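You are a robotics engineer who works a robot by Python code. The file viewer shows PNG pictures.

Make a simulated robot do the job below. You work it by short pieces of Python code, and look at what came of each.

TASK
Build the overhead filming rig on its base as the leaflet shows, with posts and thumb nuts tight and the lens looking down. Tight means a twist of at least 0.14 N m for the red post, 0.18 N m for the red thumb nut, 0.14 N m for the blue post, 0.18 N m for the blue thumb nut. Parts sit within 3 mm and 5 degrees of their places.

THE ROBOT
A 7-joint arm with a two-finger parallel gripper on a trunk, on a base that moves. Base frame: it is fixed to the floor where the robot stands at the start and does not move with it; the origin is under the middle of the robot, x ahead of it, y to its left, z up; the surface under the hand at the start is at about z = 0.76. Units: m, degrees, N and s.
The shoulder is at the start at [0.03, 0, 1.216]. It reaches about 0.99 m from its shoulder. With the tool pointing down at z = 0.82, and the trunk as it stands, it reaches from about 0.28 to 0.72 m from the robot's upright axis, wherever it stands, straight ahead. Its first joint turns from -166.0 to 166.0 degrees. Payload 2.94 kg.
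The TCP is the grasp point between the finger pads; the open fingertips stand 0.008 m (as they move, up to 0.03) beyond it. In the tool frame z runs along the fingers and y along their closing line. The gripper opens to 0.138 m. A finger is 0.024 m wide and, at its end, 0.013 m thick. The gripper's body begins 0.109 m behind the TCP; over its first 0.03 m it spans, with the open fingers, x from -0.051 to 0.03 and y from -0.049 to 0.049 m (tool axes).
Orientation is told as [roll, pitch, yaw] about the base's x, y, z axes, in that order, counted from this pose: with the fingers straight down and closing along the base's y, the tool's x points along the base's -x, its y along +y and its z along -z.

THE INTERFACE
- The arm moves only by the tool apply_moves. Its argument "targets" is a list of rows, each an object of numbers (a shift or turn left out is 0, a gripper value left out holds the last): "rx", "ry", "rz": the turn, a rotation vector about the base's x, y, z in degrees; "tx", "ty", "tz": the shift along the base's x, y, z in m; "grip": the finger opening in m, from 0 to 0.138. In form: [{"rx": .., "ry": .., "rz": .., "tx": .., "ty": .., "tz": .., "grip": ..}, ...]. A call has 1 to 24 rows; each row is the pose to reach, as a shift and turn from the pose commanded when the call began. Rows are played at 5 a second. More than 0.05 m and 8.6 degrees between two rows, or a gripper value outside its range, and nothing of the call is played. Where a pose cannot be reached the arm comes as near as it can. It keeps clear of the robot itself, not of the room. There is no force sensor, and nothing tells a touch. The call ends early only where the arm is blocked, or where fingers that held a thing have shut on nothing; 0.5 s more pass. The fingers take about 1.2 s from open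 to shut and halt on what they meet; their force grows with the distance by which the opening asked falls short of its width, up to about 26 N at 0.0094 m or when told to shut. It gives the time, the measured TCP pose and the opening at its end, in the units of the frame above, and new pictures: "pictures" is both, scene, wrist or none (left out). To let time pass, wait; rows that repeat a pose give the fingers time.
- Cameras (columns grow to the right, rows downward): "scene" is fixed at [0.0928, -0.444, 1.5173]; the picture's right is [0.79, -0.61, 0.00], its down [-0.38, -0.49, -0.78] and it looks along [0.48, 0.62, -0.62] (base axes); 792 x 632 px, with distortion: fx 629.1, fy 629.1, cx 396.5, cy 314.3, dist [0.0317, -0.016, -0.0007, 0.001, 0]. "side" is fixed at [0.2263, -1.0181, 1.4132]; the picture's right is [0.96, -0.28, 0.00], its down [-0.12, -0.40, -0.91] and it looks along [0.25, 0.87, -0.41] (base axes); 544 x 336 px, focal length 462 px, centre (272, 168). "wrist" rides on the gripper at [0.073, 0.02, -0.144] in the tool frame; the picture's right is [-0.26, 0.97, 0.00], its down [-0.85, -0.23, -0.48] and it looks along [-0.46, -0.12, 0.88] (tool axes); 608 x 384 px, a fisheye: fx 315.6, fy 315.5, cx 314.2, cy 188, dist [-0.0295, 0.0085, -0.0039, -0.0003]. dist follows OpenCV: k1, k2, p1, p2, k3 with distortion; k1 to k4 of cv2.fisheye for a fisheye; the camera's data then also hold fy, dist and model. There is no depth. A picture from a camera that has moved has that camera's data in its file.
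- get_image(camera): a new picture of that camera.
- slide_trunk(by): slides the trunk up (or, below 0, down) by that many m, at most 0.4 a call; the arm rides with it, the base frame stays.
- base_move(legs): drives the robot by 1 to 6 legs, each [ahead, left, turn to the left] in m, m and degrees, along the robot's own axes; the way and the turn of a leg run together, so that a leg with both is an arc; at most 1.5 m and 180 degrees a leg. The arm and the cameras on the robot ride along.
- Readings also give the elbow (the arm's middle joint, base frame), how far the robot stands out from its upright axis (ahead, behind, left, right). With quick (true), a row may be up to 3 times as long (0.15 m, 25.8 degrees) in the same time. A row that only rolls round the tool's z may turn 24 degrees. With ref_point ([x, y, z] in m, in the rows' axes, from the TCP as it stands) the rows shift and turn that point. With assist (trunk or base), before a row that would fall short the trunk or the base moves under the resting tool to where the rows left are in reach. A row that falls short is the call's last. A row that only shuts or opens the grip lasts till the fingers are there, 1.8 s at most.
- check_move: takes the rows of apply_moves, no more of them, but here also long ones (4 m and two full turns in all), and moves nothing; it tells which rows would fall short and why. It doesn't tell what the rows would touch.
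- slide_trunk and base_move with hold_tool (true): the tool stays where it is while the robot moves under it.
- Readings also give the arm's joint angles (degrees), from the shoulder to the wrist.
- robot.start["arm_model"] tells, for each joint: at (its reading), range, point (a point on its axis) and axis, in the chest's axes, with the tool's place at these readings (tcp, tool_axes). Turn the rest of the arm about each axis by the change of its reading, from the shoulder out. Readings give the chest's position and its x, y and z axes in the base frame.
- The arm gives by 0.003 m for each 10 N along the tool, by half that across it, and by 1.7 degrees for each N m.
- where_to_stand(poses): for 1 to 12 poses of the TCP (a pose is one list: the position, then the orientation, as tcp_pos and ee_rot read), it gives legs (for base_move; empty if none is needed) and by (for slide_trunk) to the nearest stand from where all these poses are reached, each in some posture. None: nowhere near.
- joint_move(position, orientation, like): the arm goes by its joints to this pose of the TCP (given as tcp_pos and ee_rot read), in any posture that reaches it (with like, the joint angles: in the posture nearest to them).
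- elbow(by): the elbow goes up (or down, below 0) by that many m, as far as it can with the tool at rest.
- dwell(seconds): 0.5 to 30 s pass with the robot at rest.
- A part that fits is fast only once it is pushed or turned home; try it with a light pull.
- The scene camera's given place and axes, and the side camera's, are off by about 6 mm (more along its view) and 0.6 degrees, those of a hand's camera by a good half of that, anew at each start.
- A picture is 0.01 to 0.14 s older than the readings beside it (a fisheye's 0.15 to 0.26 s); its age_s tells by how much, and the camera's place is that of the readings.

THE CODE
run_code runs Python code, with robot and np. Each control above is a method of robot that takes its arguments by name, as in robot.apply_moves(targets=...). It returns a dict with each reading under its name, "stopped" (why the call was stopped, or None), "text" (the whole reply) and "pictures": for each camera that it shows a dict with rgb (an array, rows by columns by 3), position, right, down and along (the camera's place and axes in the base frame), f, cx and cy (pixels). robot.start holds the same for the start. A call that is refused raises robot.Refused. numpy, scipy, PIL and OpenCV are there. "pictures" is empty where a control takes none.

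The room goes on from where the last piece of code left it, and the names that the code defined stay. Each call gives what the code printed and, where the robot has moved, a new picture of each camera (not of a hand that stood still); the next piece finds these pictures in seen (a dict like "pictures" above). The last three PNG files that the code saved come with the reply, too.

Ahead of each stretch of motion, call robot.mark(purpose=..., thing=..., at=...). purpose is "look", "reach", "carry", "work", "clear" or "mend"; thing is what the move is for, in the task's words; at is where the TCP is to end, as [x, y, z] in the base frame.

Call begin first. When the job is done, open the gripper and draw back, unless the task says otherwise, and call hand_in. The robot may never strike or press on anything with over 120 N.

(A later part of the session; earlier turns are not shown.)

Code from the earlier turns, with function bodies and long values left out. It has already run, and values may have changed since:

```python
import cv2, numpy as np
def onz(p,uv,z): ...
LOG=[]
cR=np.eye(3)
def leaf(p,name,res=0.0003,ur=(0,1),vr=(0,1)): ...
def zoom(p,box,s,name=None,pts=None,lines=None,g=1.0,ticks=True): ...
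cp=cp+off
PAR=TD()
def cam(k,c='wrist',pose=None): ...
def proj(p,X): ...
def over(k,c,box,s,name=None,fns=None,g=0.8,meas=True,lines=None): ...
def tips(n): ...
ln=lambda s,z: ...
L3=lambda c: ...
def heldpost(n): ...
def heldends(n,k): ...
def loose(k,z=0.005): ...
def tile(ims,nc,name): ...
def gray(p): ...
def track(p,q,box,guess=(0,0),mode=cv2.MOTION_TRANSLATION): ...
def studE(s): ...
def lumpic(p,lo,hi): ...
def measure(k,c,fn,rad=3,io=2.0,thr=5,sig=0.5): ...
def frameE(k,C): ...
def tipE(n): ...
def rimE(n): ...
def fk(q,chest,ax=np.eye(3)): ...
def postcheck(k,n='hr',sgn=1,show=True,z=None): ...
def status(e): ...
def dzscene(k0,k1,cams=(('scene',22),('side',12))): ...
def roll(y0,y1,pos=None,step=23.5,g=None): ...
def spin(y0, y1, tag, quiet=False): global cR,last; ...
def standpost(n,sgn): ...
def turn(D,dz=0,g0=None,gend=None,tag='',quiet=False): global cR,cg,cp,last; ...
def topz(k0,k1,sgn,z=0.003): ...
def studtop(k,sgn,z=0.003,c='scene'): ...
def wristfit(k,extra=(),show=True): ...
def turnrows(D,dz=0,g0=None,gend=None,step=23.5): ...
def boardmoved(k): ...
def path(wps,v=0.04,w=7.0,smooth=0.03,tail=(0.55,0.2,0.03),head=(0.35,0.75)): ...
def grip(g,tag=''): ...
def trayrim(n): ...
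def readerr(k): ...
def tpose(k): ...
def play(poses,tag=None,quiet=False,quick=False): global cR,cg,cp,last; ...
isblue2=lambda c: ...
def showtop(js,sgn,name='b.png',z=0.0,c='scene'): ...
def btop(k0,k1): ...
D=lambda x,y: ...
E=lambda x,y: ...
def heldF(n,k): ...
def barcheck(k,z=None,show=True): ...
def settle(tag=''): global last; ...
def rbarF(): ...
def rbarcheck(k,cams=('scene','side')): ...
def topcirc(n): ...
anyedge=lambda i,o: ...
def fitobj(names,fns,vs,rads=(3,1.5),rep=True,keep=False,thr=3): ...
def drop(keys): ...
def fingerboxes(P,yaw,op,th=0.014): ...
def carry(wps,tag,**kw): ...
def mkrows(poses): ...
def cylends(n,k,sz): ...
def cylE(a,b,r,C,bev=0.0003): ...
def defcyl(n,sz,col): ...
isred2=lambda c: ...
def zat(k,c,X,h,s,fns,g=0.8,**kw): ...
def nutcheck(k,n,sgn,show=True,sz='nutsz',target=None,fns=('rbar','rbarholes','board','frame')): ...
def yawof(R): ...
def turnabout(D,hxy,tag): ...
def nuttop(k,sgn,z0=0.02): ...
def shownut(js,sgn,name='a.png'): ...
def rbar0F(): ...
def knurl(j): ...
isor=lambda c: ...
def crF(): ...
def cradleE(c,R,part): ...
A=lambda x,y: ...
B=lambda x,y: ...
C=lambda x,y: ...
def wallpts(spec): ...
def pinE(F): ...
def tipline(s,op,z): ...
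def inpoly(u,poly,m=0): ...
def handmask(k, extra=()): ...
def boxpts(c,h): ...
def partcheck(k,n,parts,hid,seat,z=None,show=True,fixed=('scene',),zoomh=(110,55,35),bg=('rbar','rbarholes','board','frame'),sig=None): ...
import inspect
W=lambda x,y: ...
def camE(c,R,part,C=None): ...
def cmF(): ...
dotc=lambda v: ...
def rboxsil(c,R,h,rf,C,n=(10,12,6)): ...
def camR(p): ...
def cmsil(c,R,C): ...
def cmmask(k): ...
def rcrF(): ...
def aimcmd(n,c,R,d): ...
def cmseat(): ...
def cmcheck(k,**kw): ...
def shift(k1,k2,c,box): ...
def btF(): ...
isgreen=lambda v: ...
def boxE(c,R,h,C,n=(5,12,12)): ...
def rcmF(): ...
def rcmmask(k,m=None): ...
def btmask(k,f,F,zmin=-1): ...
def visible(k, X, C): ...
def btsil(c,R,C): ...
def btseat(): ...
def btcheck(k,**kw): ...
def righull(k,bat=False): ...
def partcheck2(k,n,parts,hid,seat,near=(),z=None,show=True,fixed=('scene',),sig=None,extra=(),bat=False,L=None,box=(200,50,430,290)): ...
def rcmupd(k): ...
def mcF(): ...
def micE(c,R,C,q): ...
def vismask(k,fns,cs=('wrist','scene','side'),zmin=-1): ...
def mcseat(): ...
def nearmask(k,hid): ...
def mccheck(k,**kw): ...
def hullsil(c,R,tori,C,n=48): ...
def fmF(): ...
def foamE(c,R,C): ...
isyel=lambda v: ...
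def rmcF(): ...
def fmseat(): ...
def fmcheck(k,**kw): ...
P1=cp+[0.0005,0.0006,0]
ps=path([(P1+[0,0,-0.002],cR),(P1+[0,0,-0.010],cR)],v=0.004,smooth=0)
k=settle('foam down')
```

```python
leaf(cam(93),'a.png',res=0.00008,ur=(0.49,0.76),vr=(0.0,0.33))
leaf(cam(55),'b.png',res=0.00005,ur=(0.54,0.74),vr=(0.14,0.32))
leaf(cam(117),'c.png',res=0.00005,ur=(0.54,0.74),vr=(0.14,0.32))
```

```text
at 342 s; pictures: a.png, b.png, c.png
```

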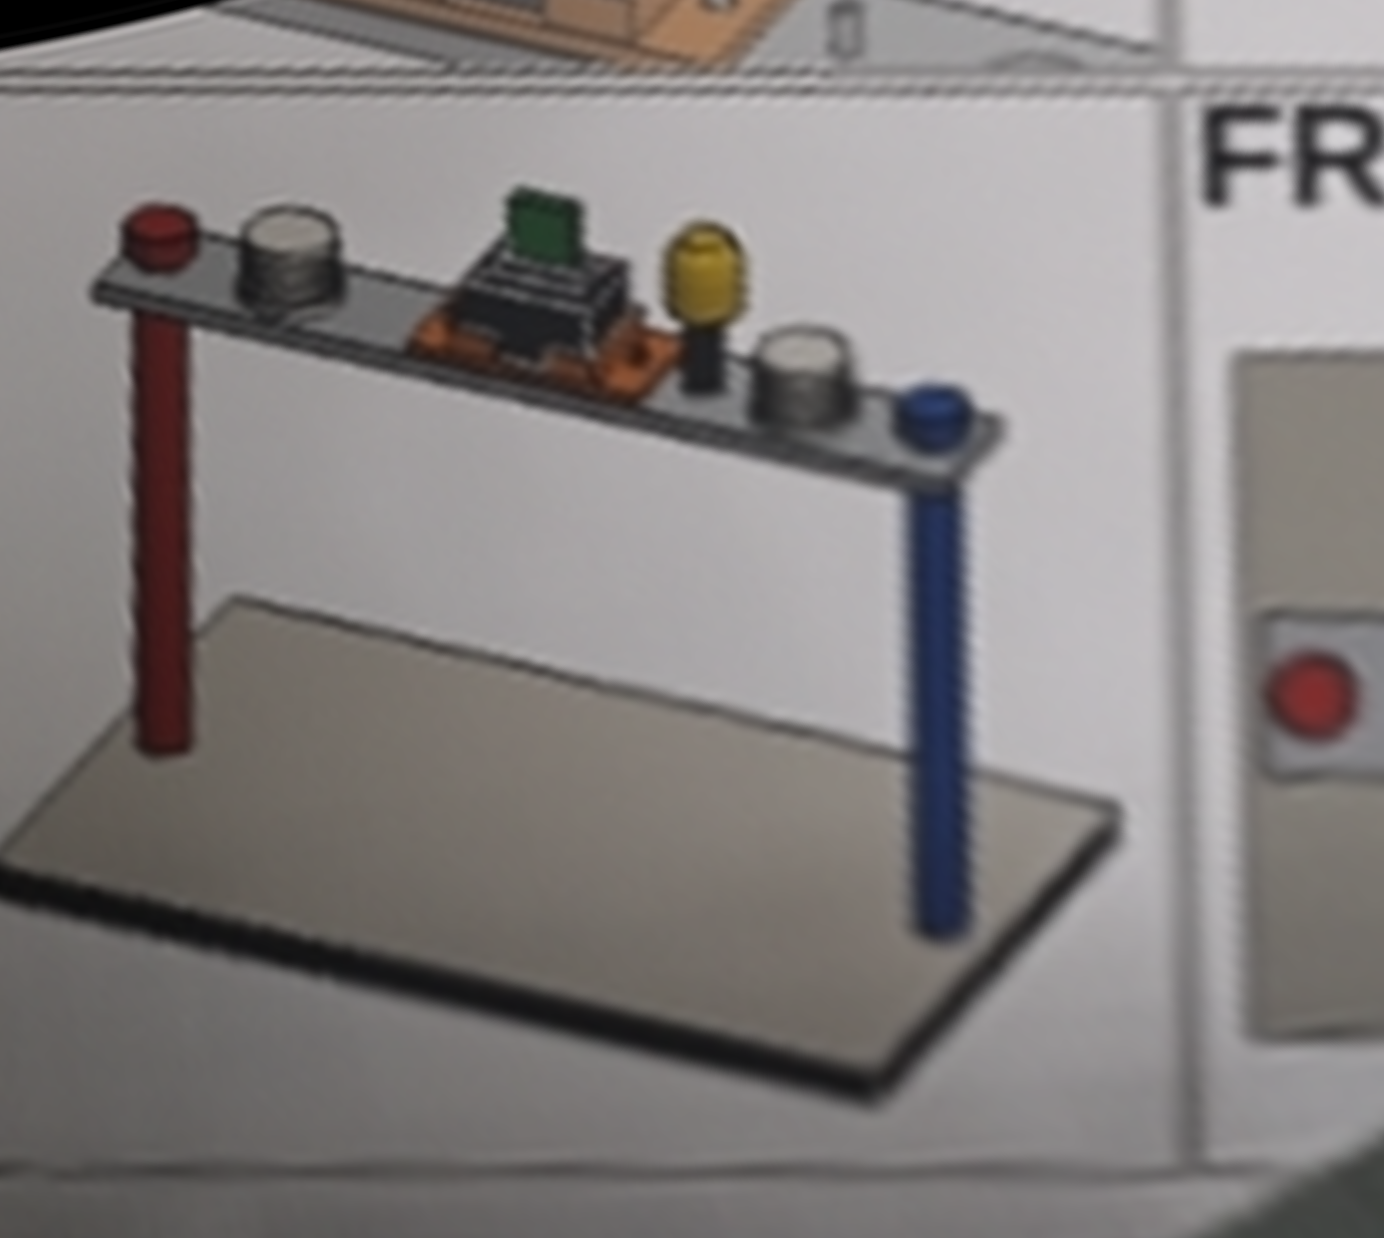

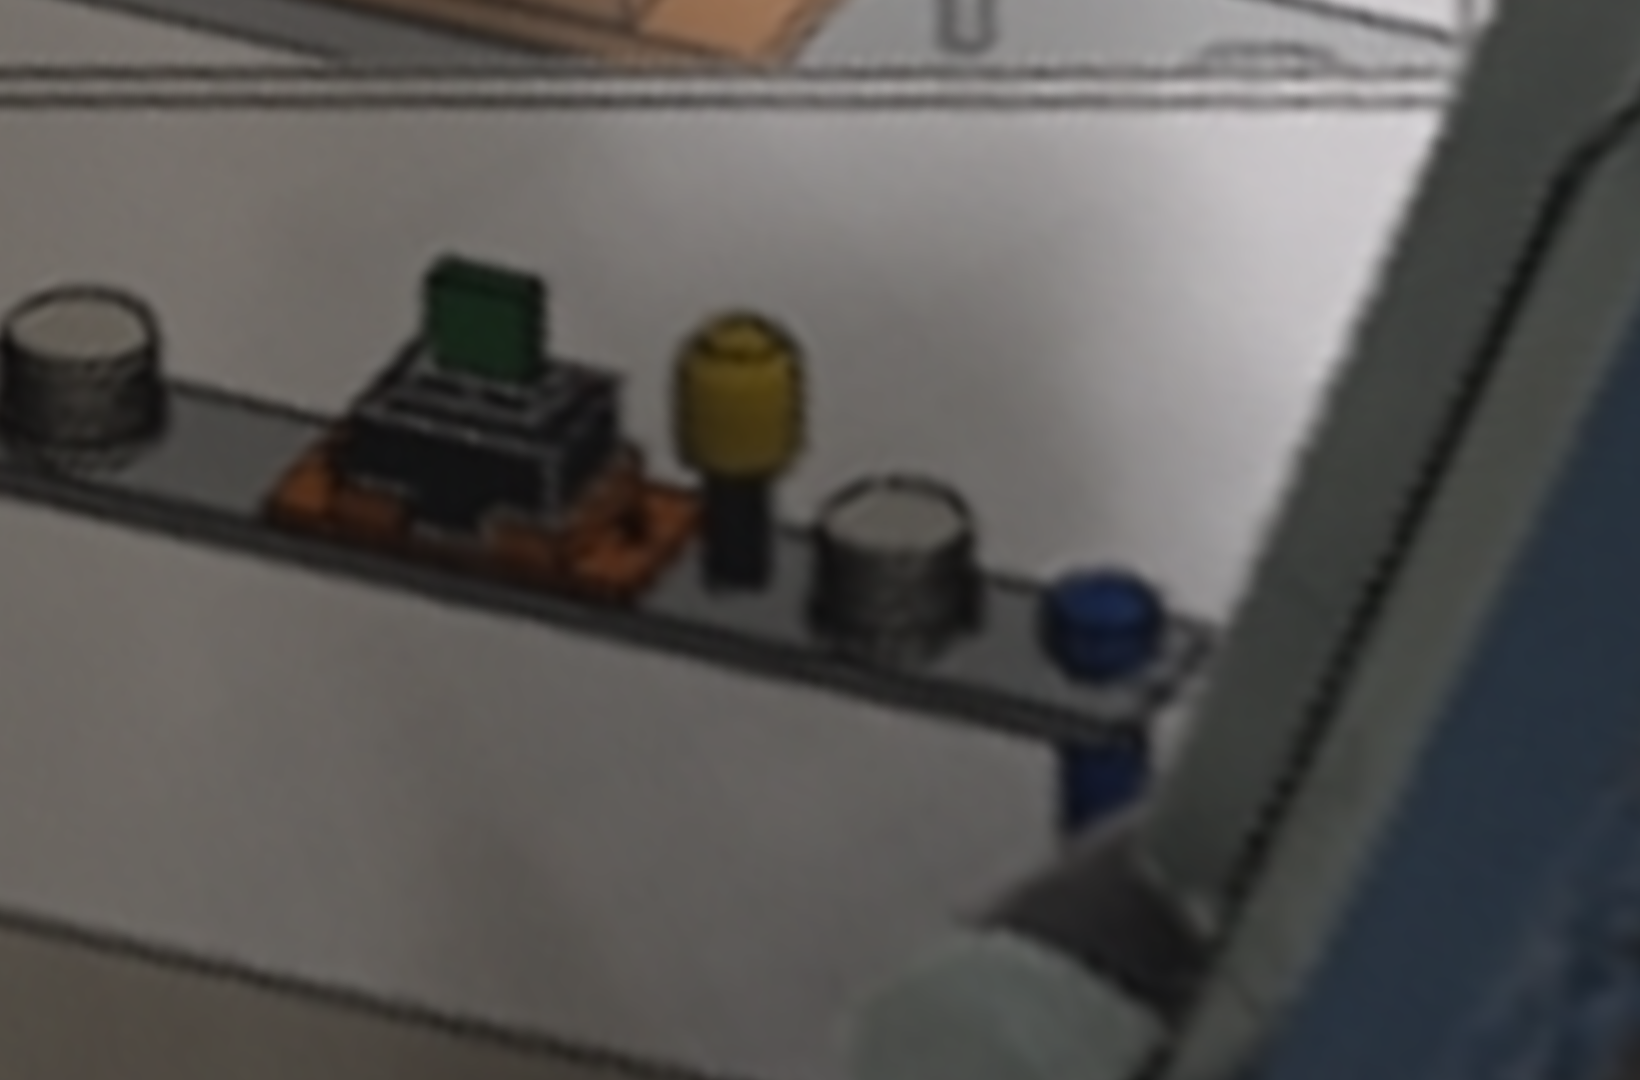

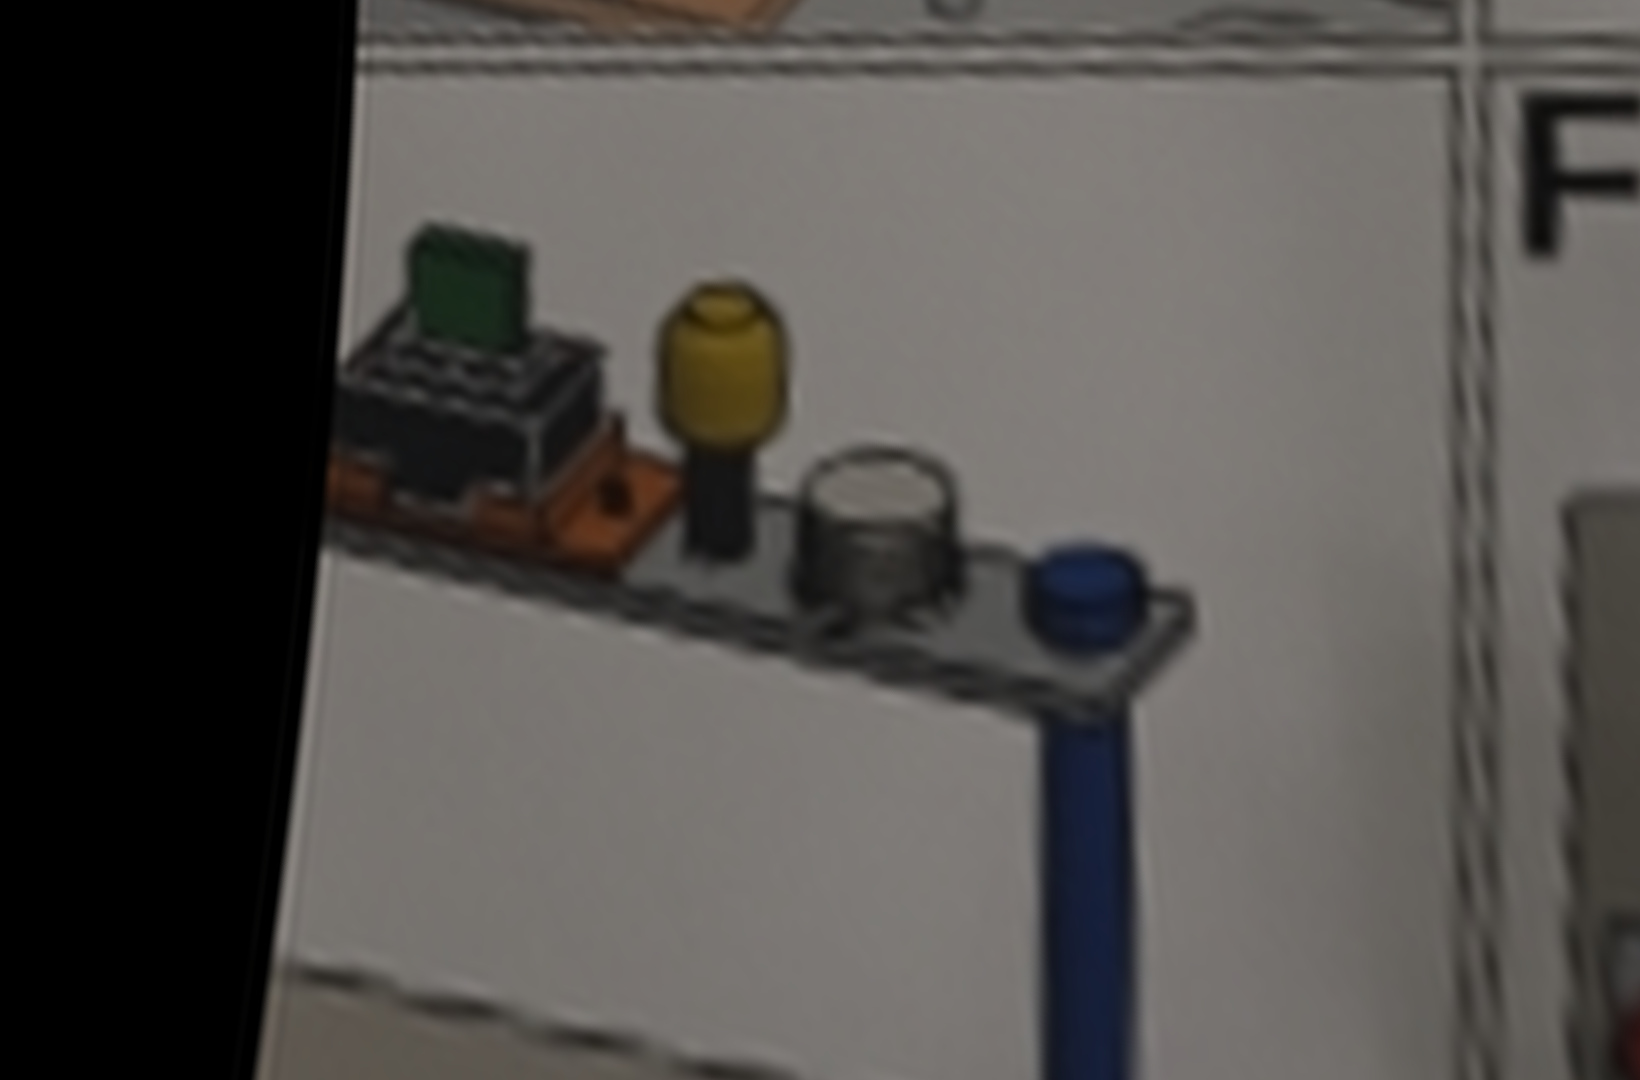

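```python
print('mic base',shift(146,153,'scene',(660,328,684,343)),shift(146,153,'side',(376,152,390,163)))
ZS=tpose(153)[0][2];print(ZS)
play(path([(np.r_[cp[:2]+[0,.0003],ZS+0.002],cR)],v=0.004,smooth=0),'foam pulled');k=settle('foam pulled')
o,rv=fmcheck(k,z=.005,sig=[.0003,.0002,.001,.01,.01,1e-5],box=(190,0,430,290),fixed=(),show=False)
print('foam',shift(153,k,'scene',(688,292,704,320)),shift(153,k,'side',(380,128,396,150)))
```

```text
mic base [ 0.1  -0.08] [ 0.04 -0.  ]
1.0790083591200725
#154 foam pulled cmd [ 0.7281 -0.173   1.081 ] err mm [ 1.  -1.2  1.7] deg [ 0.1  -0.06  0.21] fk [-0.4 -0.5  0.6] [ 0.09 -0.08  0.15] open 0.0313 q [23.2 47.3  0.7 61.7 -0.5 71.1 65.8] tilt [ 0.0002 -0.0001]
#155 foam pulled cmd [ 0.7281 -0.173   1.081 ] err mm [ 0.9 -1.2  1.7] deg [ 0.   -0.06  0.21] fk [-0.4 -0.5  0.8] [ 0.09 -0.09  0.15] open 0.0313 q [23.2 47.3  0.7 61.7 -0.5 71.1 65.8] tilt [0. 0.]
hfm [ 0.4  -0.19  1.85 -5.35  5.55 -0.  ] +- [0.23 0.13 0.36 5.86 6.49 0.01]
d155 [-0.27 -0.82  0.22  1.66 -2.92  4.32] +- [0.08 0.08 0.23 1.02 0.39 0.83]
155wr hfm n40 0.17; 155wr rbar n24 0.19; 155wr board n48 0.07; 155wr frame n23 0.10; 155wr rcmD n25 0.28; 155wr rcmR n23 0.25; 155wr rcrP n20 0.24
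part - seat mm [ -0.7   -0.82 -20.14] deg [ 0.42 -0.31  0.13]
  lower end - seat mm [ -0.51  -0.56 -20.14]
foam [ 0.29 -1.18] [-0.03 -0.77]
at 344 s; pictures: scene, wrist, side
```

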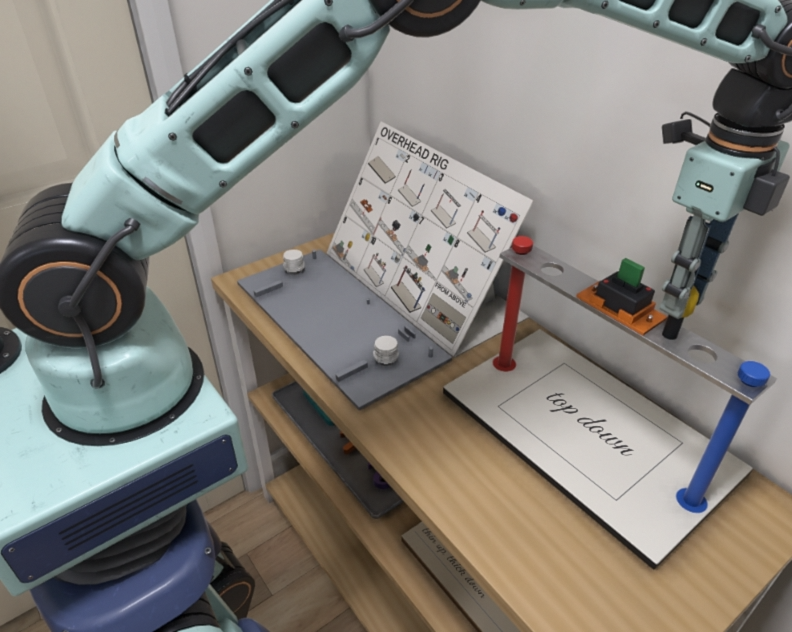

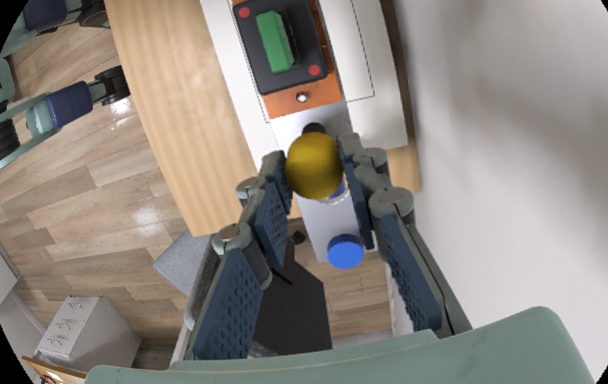

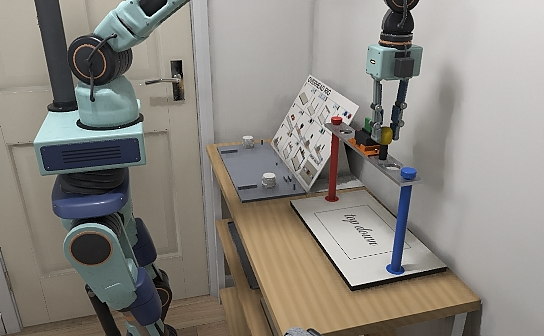

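```python
t=np.r_[cp[:2]+[.0003,.0003],cp[2]+0.0235]
robot.mark(purpose='mend',thing='foam windscreen',at=t.tolist())
play(path([(t,cR)],v=0.01,smooth=0),'foam lifted');k=settle('foam lifted')
o,rv=fmcheck(k,z=.001,sig=[.0002,.0001,.0003,.004,.004,1e-5],box=(190,0,430,290),fixed=(),show=False)
over(k,'wrist',(260,90,370,210),8,'a.png',['hfm','rmcS'],g=.7);
```

```text
#156 foam lifted cmd [ 0.7284 -0.1727  1.1045] err mm [ 0.2 -0.5  0.8] deg [ 0.11 -0.16  0.21] fk [-0.4 -0.2  1. ] [ 0.03 -0.07  0.27] open 0.0313 q [23.  46.3  0.5 59.6 -0.4 74.2 65.7] tilt [-0.0001  0.    ]
#157 foam lifted cmd [ 0.7284 -0.1727  1.1045] err mm [ 0.3 -0.4  0.7] deg [ 0.   -0.06  0.21] fk [-0.4 -0.2  0.9] [ 0.03 -0.07  0.17] open 0.0313 q [23.  46.3  0.5 59.6 -0.4 74.2 65.8] tilt [0. 0.]
hfm [ 0.36 -0.17  1.79 -4.77  6.41 -0.  ] +- [0.13 0.07 0.21 3.13 3.49 0.01]
d157 [-0.13 -0.67 -0.08  1.22 -2.83  3.51] +- [0.08 0.1  0.24 1.   0.35 0.84]
157wr hfm n45 0.23; 157wr rbar n20 0.15; 157wr board n49 0.07; 157wr frame n49 0.10; 157wr rcmD n27 0.18; 157wr rcmR n26 0.14; 157wr rcrP n23 0.23
part - seat mm [-0.24 -0.41  3.12] deg [ 0.44 -0.27  0.09]
  lower end - seat mm [-0.07 -0.13  3.12]
at 346 s; pictures: scene, wrist, side, a.png
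```

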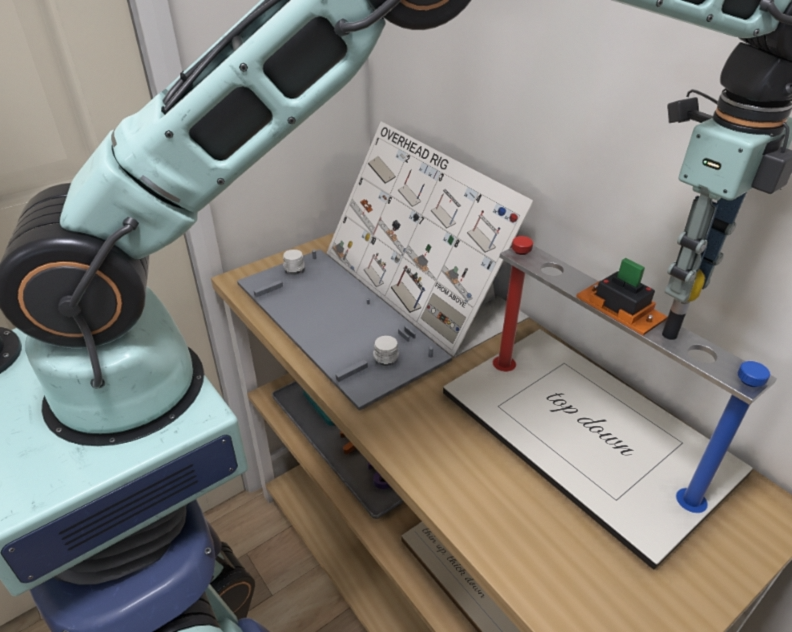

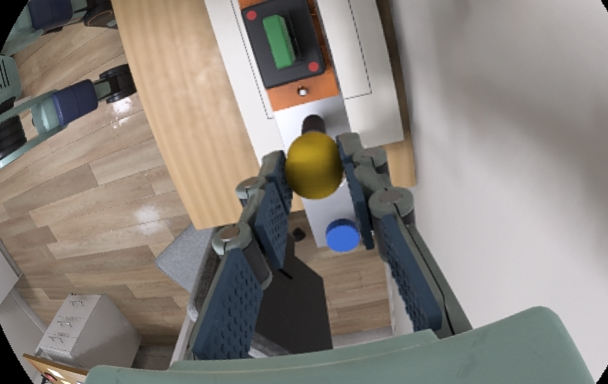

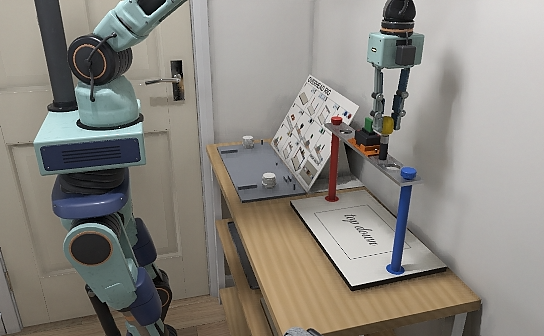

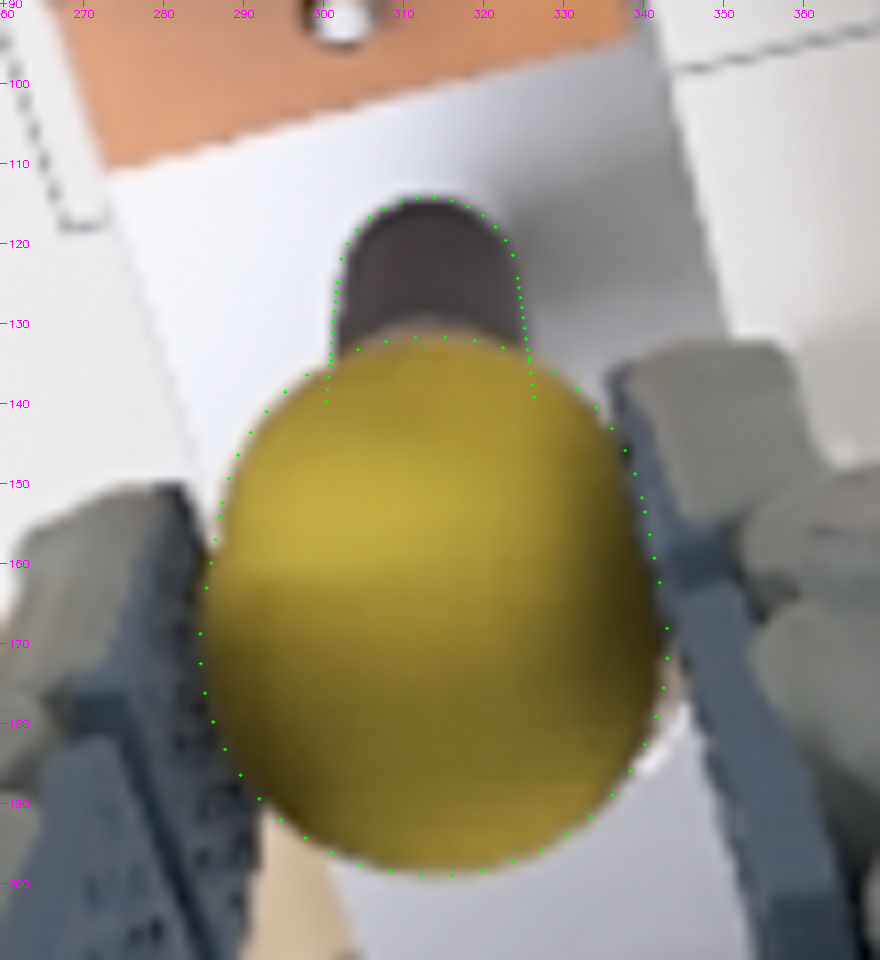

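```python
P1=cp+[0.0001,0.0001,0]
robot.mark(purpose='mend',thing='foam windscreen',at=[P1[0],P1[1],ZS])
play(path([(P1+[0,0,-0.0175],cR)],v=0.006,smooth=0),'foam entering');k=settle('foam entering')
o,rv=fmcheck(k,z=.003,sig=[.0002,.0001,.0003,.004,.004,1e-5],box=(190,0,430,290),fixed=(),show=False)
```

```text
#158 foam entering cmd [ 0.7285 -0.1726  1.087 ] err mm [ 0.6 -0.5  1.9] deg [ 0.   -0.06  0.21] fk [-0.4 -0.8  0.5] [ 0.06 -0.08  0.18] open 0.0313 q [23.  47.1  0.4 61.1 -0.3 71.9 65.7] tilt [ 0.     -0.0001]
#159 foam entering cmd [ 0.7285 -0.1726  1.087 ] err mm [ 0.6 -0.5  1.9] deg [ 0.   -0.06  0.21] fk [-0.4 -0.8  0.5] [ 0.06 -0.08  0.18] open 0.0313 q [23.  47.1  0.4 61.1 -0.3 71.9 65.7] tilt [ 0.     -0.0001]
hfm [ 0.39 -0.18  1.82 -5.17  6.97 -0.  ] +- [0.13 0.07 0.22 3.13 3.47 0.01]
d159 [-0.   -0.82 -0.11  1.56 -2.78  4.34] +- [0.08 0.09 0.23 1.03 0.39 0.84]
159wr hfm n42 0.17; 159wr rbar n24 0.18; 159wr board n48 0.11; 159wr frame n23 0.13; 159wr rcmD n26 0.22; 159wr rcmR n26 0.22; 159wr rcrP n23 0.24
part - seat mm [ -0.02  -0.43 -14.45] deg [ 0.49 -0.29  0.13]
  lower end - seat mm [  0.16  -0.12 -14.44]
at 348 s; pictures: scene, wrist, side
```

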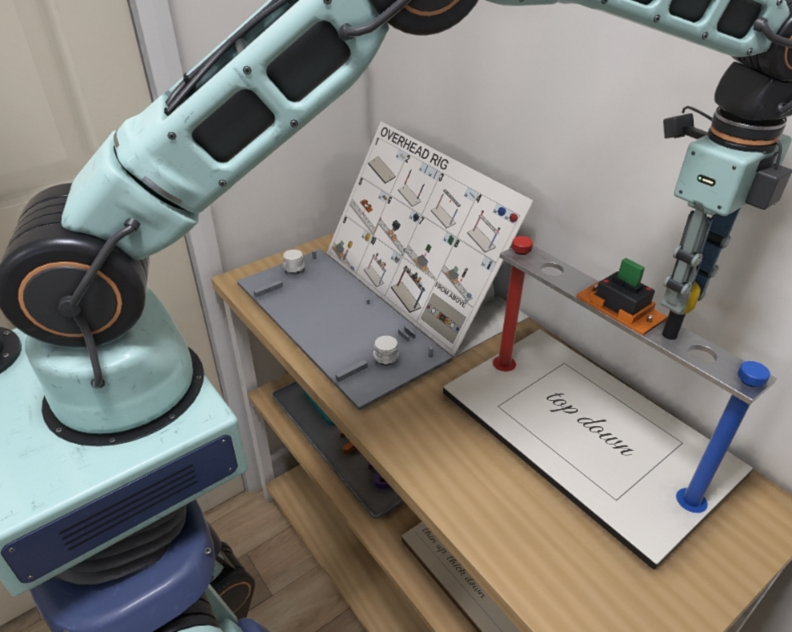

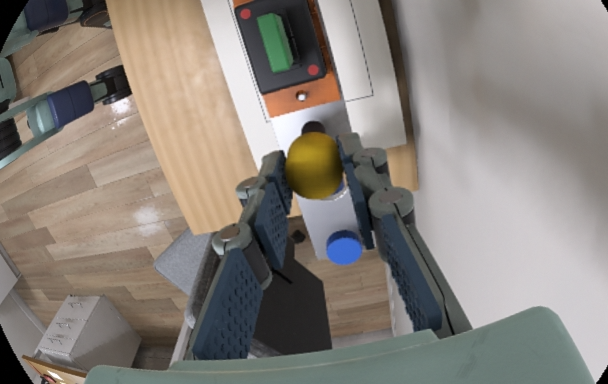

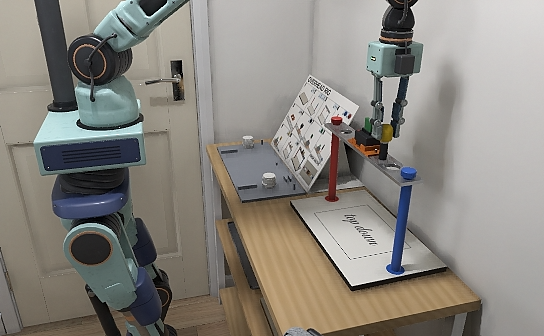

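```python
P1=np.r_[cp[:2]+[0,0.0001],ZS]
play(path([(P1-[0,0,.001],cR,0.018)],v=0.0035,smooth=0),'foam down');k1=settle('foam down')
o,rv=fmcheck(k1,z=.004,sig=[.0002,.0001,.001,.004,.004,1e-5],fixed=(),show=False)
play(path([(P1-[0,0,.007],cR)],v=0.003,smooth=0),'foam pressed');k2=settle('foam pressed')
o,rv=fmcheck(k2,z=.004,sig=[.0002,.0001,.001,.004,.004,1e-5],fixed=(),show=False)
print('foam',shift(k1,k2,'scene',(688,292,704,320)),shift(153,k2,'scene',(688,292,704,320)))
```

```text
#160 foam down cmd [ 0.7285 -0.1725  1.078 ] err mm [ 0.5 -1.8  2.7] deg [-0.2   0.04  0.11] fk [ 0.  -0.   1.2] [-0.08 -0.04  0.15] open 0.0313 q [22.8 47.5  0.3 61.8 -0.4 70.8 65.9] tilt [-0.0004 -0.0003]
#161 foam down cmd [ 0.7285 -0.1725  1.078 ] err mm [ 0.4 -1.8  2.6] deg [-0.2   0.04  0.11] fk [-0.3 -0.9  1.2] [-0.15 -0.01  0.18] open 0.0313 q [22.8 47.5  0.2 61.8 -0.4 70.8 65.8] tilt [-0.0005 -0.0002]
hfm [ 0.38 -0.16  1.74 -5.66  7.43 -0.  ] +- [0.15 0.08 0.3  3.18 3.47 0.01]
d161 [-0.26 -1.2   0.73 -2.56 -3.28  3.63] +- [0.07 0.08 0.22 1.01 0.39 0.83]
161wr hfm n41 0.14; 161wr rbar n25 0.13; 161wr board n48 0.08; 161wr frame n18 0.12; 161wr rcmD n25 0.28; 161wr rcmR n24 0.25; 161wr rcrP n22 0.37
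part - seat mm [ -0.26  -0.73 -22.52] deg [ 0.28 -0.34  0.09]
  lower end - seat mm [ -0.04  -0.55 -22.52]
#162 foam pressed cmd [ 0.7285 -0.1725  1.072 ] err mm [ 0.1 -1.7  8.6] deg [-0.19 -0.36  0.21] fk [ 0.4 -0.9  8.4] [-0.13 -0.4   0.22] open 0.0313 q [22.9 47.3  0.3 62.1 -0.3 70.4 65.7] tilt [-0.0013  0.0001]
#163 foam pressed cmd [ 0.7285 -0.1725  1.072 ] err mm [ 0.1 -1.7  8.6] deg [-0.19 -0.36  0.21] fk [ 0.4 -0.9  8.4] [-0.13 -0.4   0.32] open 0.0313 q [22.9 47.3  0.3 62.1 -0.3 70.4 65.6] tilt [-0.0013  0.0001]
hfm [ 0.27 -0.13  1.63 -5.06  7.89 -0.  ] +- [0.15 0.07 0.3  3.16 3.47 0.01]
d163 [-0.48 -1.07  6.93 -1.52 -8.37  6.14] +- [0.08 0.08 0.23 1.01 0.39 0.83]
163wr hfm n44 0.21; 163wr rbar n23 0.21; 163wr board n48 0.10; 163wr frame n19 0.08; 163wr rcmD n24 0.29; 163wr rcmR n23 0.22; 163wr rcrP n21 0.37
part - seat mm [ -0.43  -0.7  -22.21] deg [ 0.37 -0.6   0.24]
  lower end - seat mm [ -0.06  -0.47 -22.21]
foam [-0.16 -0.02] [-0.19 -0.07]
at 351 s; pictures: scene, wrist, side
```

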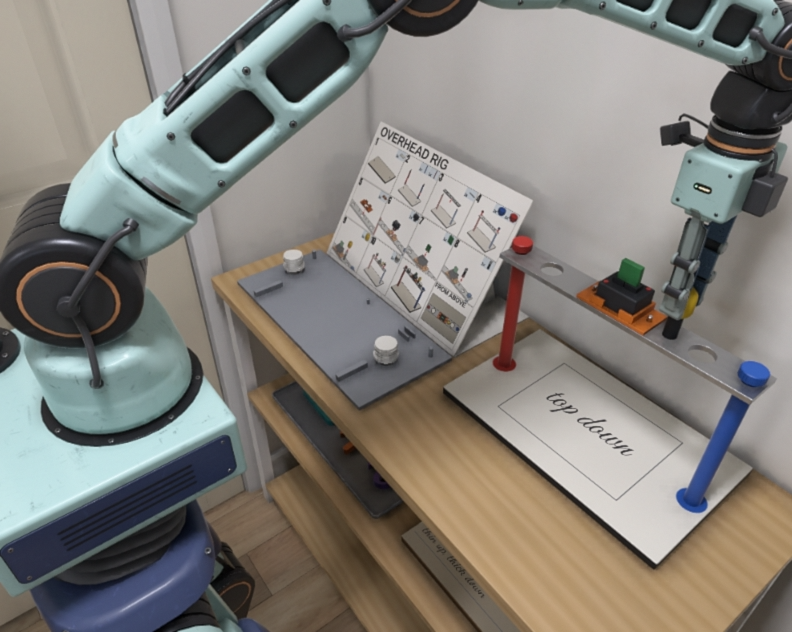

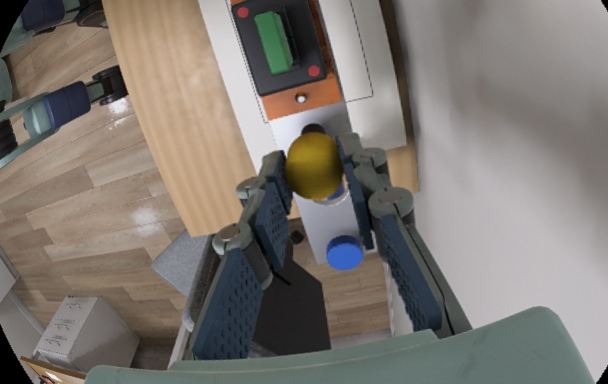

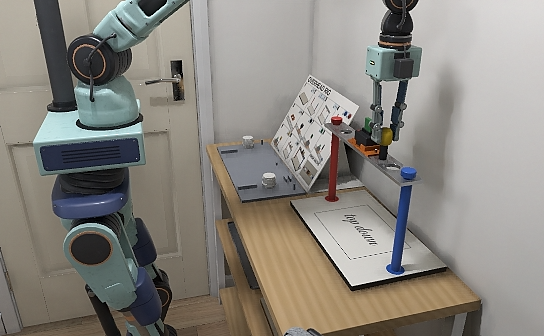

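```python
play(path([(np.r_[cp[0]-.0002,-0.1733,ZS+0.0012],cR)],v=0.004,smooth=0),'foam pulled');k=settle('foam pulled')
o,rv=fmcheck(k,z=.005,sig=[.0002,.0001,.001,.004,.004,1e-5],fixed=(),show=False)
print('foam',shift(161,k,'scene',(688,292,704,320)),shift(161,k,'side',(380,128,396,150)))
```

```text
#164 foam pulled cmd [ 0.7283 -0.1733  1.0802] err mm [ 0.2 -0.9  0.4] deg [ 0.11 -0.36  0.41] fk [-0.5 -0.3 -0.6] [-0.03 -0.36  0.39] open 0.0313 q [23.  47.1  0.3 62.3 -0.2 70.4 65.4] tilt [ 0.     -0.0002]
#165 foam pulled cmd [ 0.7283 -0.1733  1.0802] err mm [ 0.2 -0.8  0.4] deg [ 0.01 -0.36  0.31] fk [-0.6 -0.4 -0.6] [-0.02 -0.36  0.28] open 0.0313 q [23.  47.1  0.3 62.3 -0.2 70.4 65.5] tilt [ 0.0001 -0.0003]
hfm [ 0.19 -0.1   1.37 -4.99  8.33 -0.  ] +- [0.15 0.08 0.31 3.25 3.47 0.01]
d165 [-0.24 -0.27 -1.3   1.48 -6.93  7.61] +- [0.07 0.08 0.22 1.   0.38 0.82]
165wr hfm n41 0.31; 165wr rbar n24 0.20; 165wr board n48 0.06; 165wr frame n23 0.12; 165wr rcmD n26 0.18; 165wr rcmR n23 0.18; 165wr rcrP n22 0.22
part - seat mm [ -0.36  -0.73 -21.98] deg [ 0.57 -0.51  0.32]
  lower end - seat mm [ -0.04  -0.37 -21.97]
foam [-0.28 -0.02] [-0.1   0.06]
at 353 s; pictures: scene, wrist, side
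```

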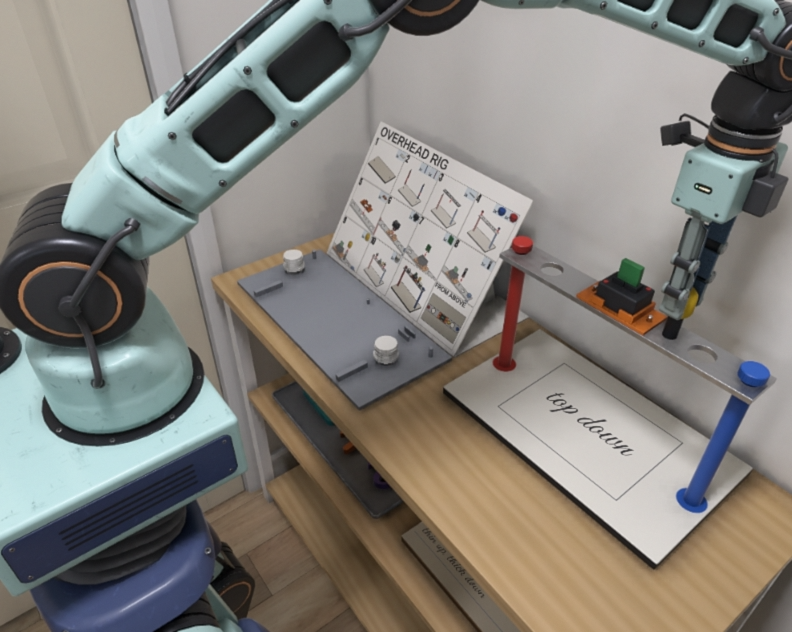

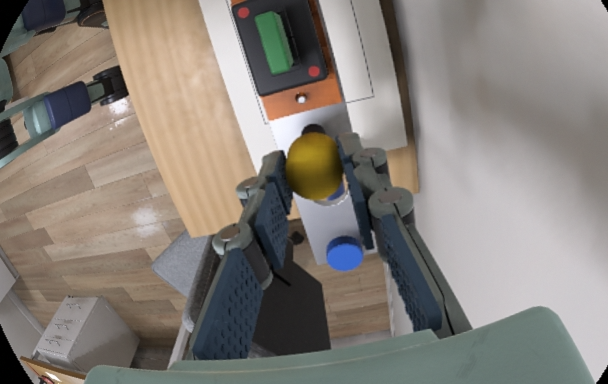

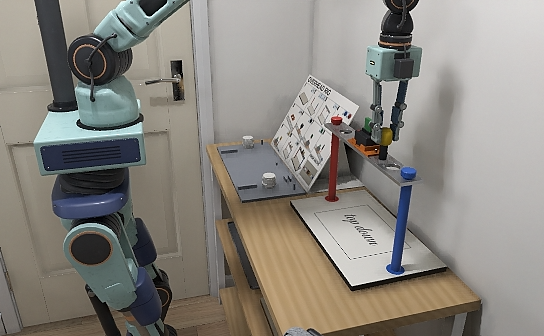

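```python
for j in(98,99,100,101,104,106,108,110,112,115,117,120,122,124,128,130,132,146):
    print(j,LOG[j]['tag'],'blue end',shift(103,j,'scene',(636,322,662,337)),'red end',shift(103,j,'scene',(572,286,588,304)),'side',shift(103,j,'side',(362,148,390,160)))
def topview(j,c0,h=0.009,n=300,z=None):
    c,R=rbarF();g=np.linspace(-h,h,n);Y,X=np.meshgrid(-g,g,indexing='ij');Pw=c0+X.reshape(-1,1)*R[:,0]+Y.reshape(-1,1)*R[:,1]
    p=cam(j);uv=proj(p,Pw).reshape(n,n,2).astype(np.float32);im=cv2.remap(p['rgb'],uv[...,0],uv[...,1],cv2.INTER_CUBIC)
    cv2.circle(im,(n//2,n//2),int(.0036/h*n/2),(0,255,0),1,cv2.LINE_AA)
    top=c0+[0,0,.0068];q=onz(p,proj(p,top),c0[2])-c0;cv2.circle(im,(int(n/2+q@R[:,0]/h*n/2),int(n/2-q@R[:,1]/h*n/2)),int(.0025/h*n/2),(255,0,255),1,cv2.LINE_AA)
    cv2.putText(im,str(j),(5,20),0,.6,(0,0,0));return im
c,R=rbarF()
tile([topview(j,c+R@[0,.0421,.0052]) for j in(99,101,106,108,112,115,124,130)]+[topview(j,c+R@[0,-.0421,.0052]) for j in(99,101,135,144)],4,'a.png')
```

```text
98 cradle pressed blue end [0.14 0.04] red end [-0.04 -0.23] side [-0.02  0.02]
99 cradle pressed blue end [0.14 0.04] red end [-0.05 -0.23] side [-0.02  0.02]
100 cradle pulled blue end [0.03 0.  ] red end [-0.16 -0.3 ] side [-0.06 -0.04]
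101 cradle released blue end [0.11 0.03] red end [-0.08 -0.27] side [-0.02  0.  ]
104 camera gripped blue end [ 0.01 -0.01] red end [ 0.01 -0.02] side [-0.01 -0.01]
106 camera hover blue end [0.06 0.06] red end [-0.06  0.12] side [0.01 0.01]
108 camera entering blue end [-0.28 -0.13] red end [-0.28 -0.02] side [-0.03 -0.04]
110 camera pressed blue end [-0.3  -0.09] red end [-0.25 -0.06] side [-0.01 -0.01]
112 camera pulled blue end [-0.43 -0.01] red end [-0.32 -0.  ] side [-0.1  -0.01]
115 camera released blue end [-0.32 -0.1 ] red end [-0.25 -0.01] side [-0.09 -0.03]
117 at battery blue end [-0.46 -0.14] red end [-0.19 -0.13] side [-0.11 -0.02]
120 battery hover blue end [-0.25 -0.12] red end [-0.37 -0.04] side [-0.09 -0.03]
122 battery entering blue end [-0.3 -0.1] red end [-0.32 -0.04] side [-0.06 -0.02]
124 battery pressed blue end [-0.43 -0.  ] red end [-0.43  0.05] side [-0.16 -0.01]
128 battery pulled blue end [0.06 0.09] red end [-0.04  0.11] side [0.01 0.02]
130 battery released blue end [0.07 0.1 ] red end [-0.03  0.12] side [0.01 0.02]
132 at mic blue end [-0.09  0.06] red end [0.11 0.  ] side [-0.02  0.03]
146 at foam blue end [-0.25  0.17] red end [0.11 0.01] side [0.02 0.06]
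at 353 s; pictures: a.png
```

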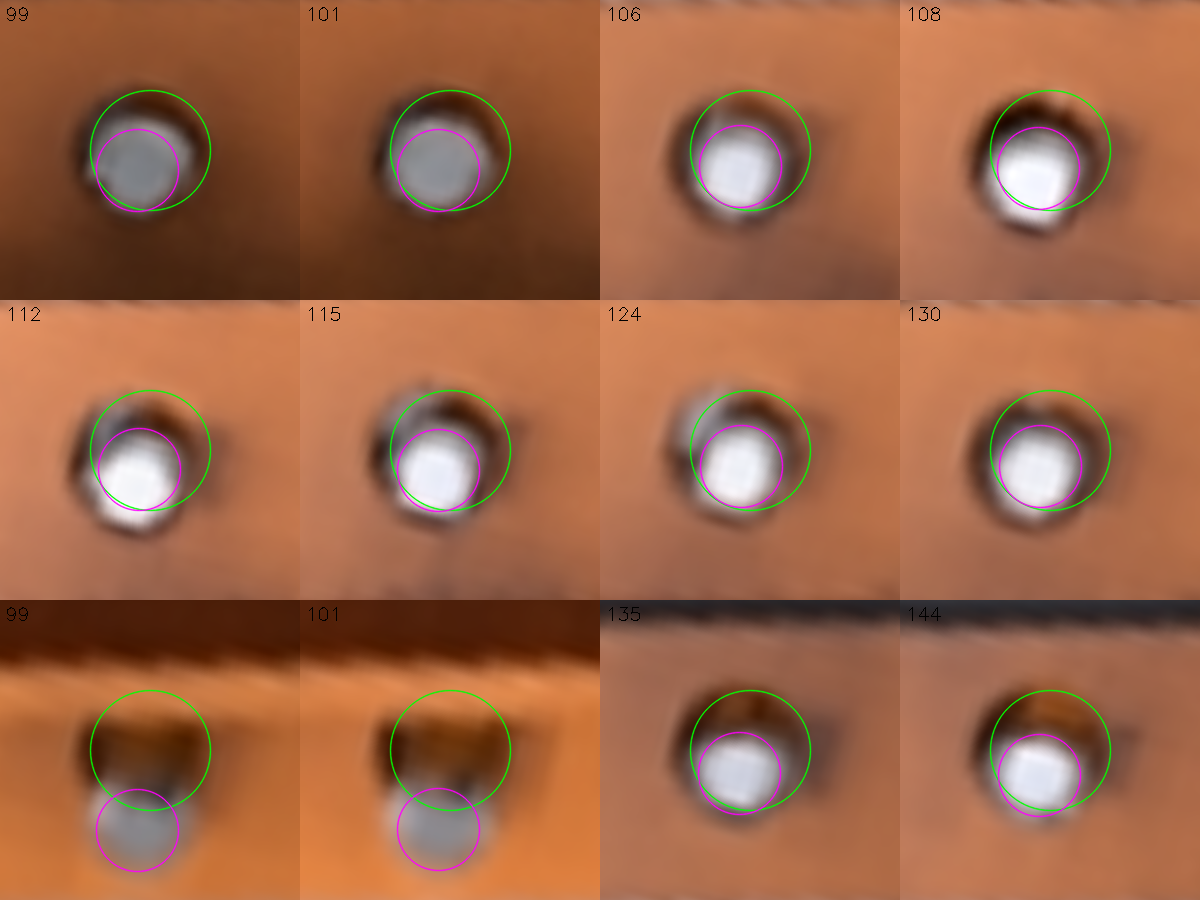

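```python
robot.mark(purpose='clear',thing='foam windscreen',at=(cp+[0,0,.04]).tolist())
play([(np.r_[cp[:2],ZS-0.0008],cR,None)],quiet=True);LOG.pop()
e=grip(0.058,'foam released');k=len(LOG)-1
L1=PAR['lamp1'][:3]-[0,0,.018];L2=PAR['lamp2'][:3]-[0,0,.018];print(PAR['lamp1'],PAR['lamp2'])
for nm,X in(('1',L1),('2',L2)):
  for j in range(len(LOG)):
    if 'wrist' in LOG[j]:
        p=cam(j);u=proj(p,X)[0];d=np.linalg.norm(p['position']-X)
        if 20<u[0]<590 and 15<u[1]<340 and d<.3: print(nm,j,LOG[j]['tag'],u.round(),round(d,3))
tile([zat(j,'wrist',L1,50,4.6,['lamp1']) for j in(42,93,132)]+[zat(k,'scene',L1,23,10,['lamp1']),zat(k,'side',L1,15,15,['lamp1']),zat(k,'scene',L2,23,10,['lamp2'])],3,'a.png')
leaf(cam(55),'b.png',res=0.00004,ur=(0.42,0.51),vr=(0.22,0.32))
```

```text
#166 foam released cmd [ 0.7283 -0.1733  1.0782] err mm [ 0.1  0.8 -0. ] deg [-0.2  -0.06  0.01] fk [-0.5  0.6 -0.1] [-0.18 -0.09 -0.02] open 0.058 q [22.7 47.3  0.1 62.2 -0.3 70.5 66. ] tilt [0. 0.]
[0.5702 0.2104 0.8095 0.0192] [0.5816 0.5461 0.8096 0.0193]
1 23 at blue post [290.  31.] 0.298
1 24 blue post gripped [290.  31.] 0.298
1 42 at bar [438. 320.] 0.278
1 43 bar gripped [437. 321.] 0.277
1 55 at red nut [183. 248.] 0.215
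1 56 red nut gripped [186. 251.] 0.216
1 92 at cradle [327. 322.] 0.246
1 93 at cradle [327. 322.] 0.245
1 94 cradle gripped [327. 322.] 0.245
1 116 at battery [222. 227.] 0.211
1 117 at battery [222. 227.] 0.211
1 118 battery gripped [222. 227.] 0.211
1 131 at mic [280. 321.] 0.299
1 132 at mic [280. 322.] 0.299
1 133 mic gripped [280. 322.] 0.299
2 4 at red post [323.  46.] 0.299
2 5 red post gripped [322.  47.] 0.299
at 354 s; pictures: scene, wrist, side, a.png, b.png
```

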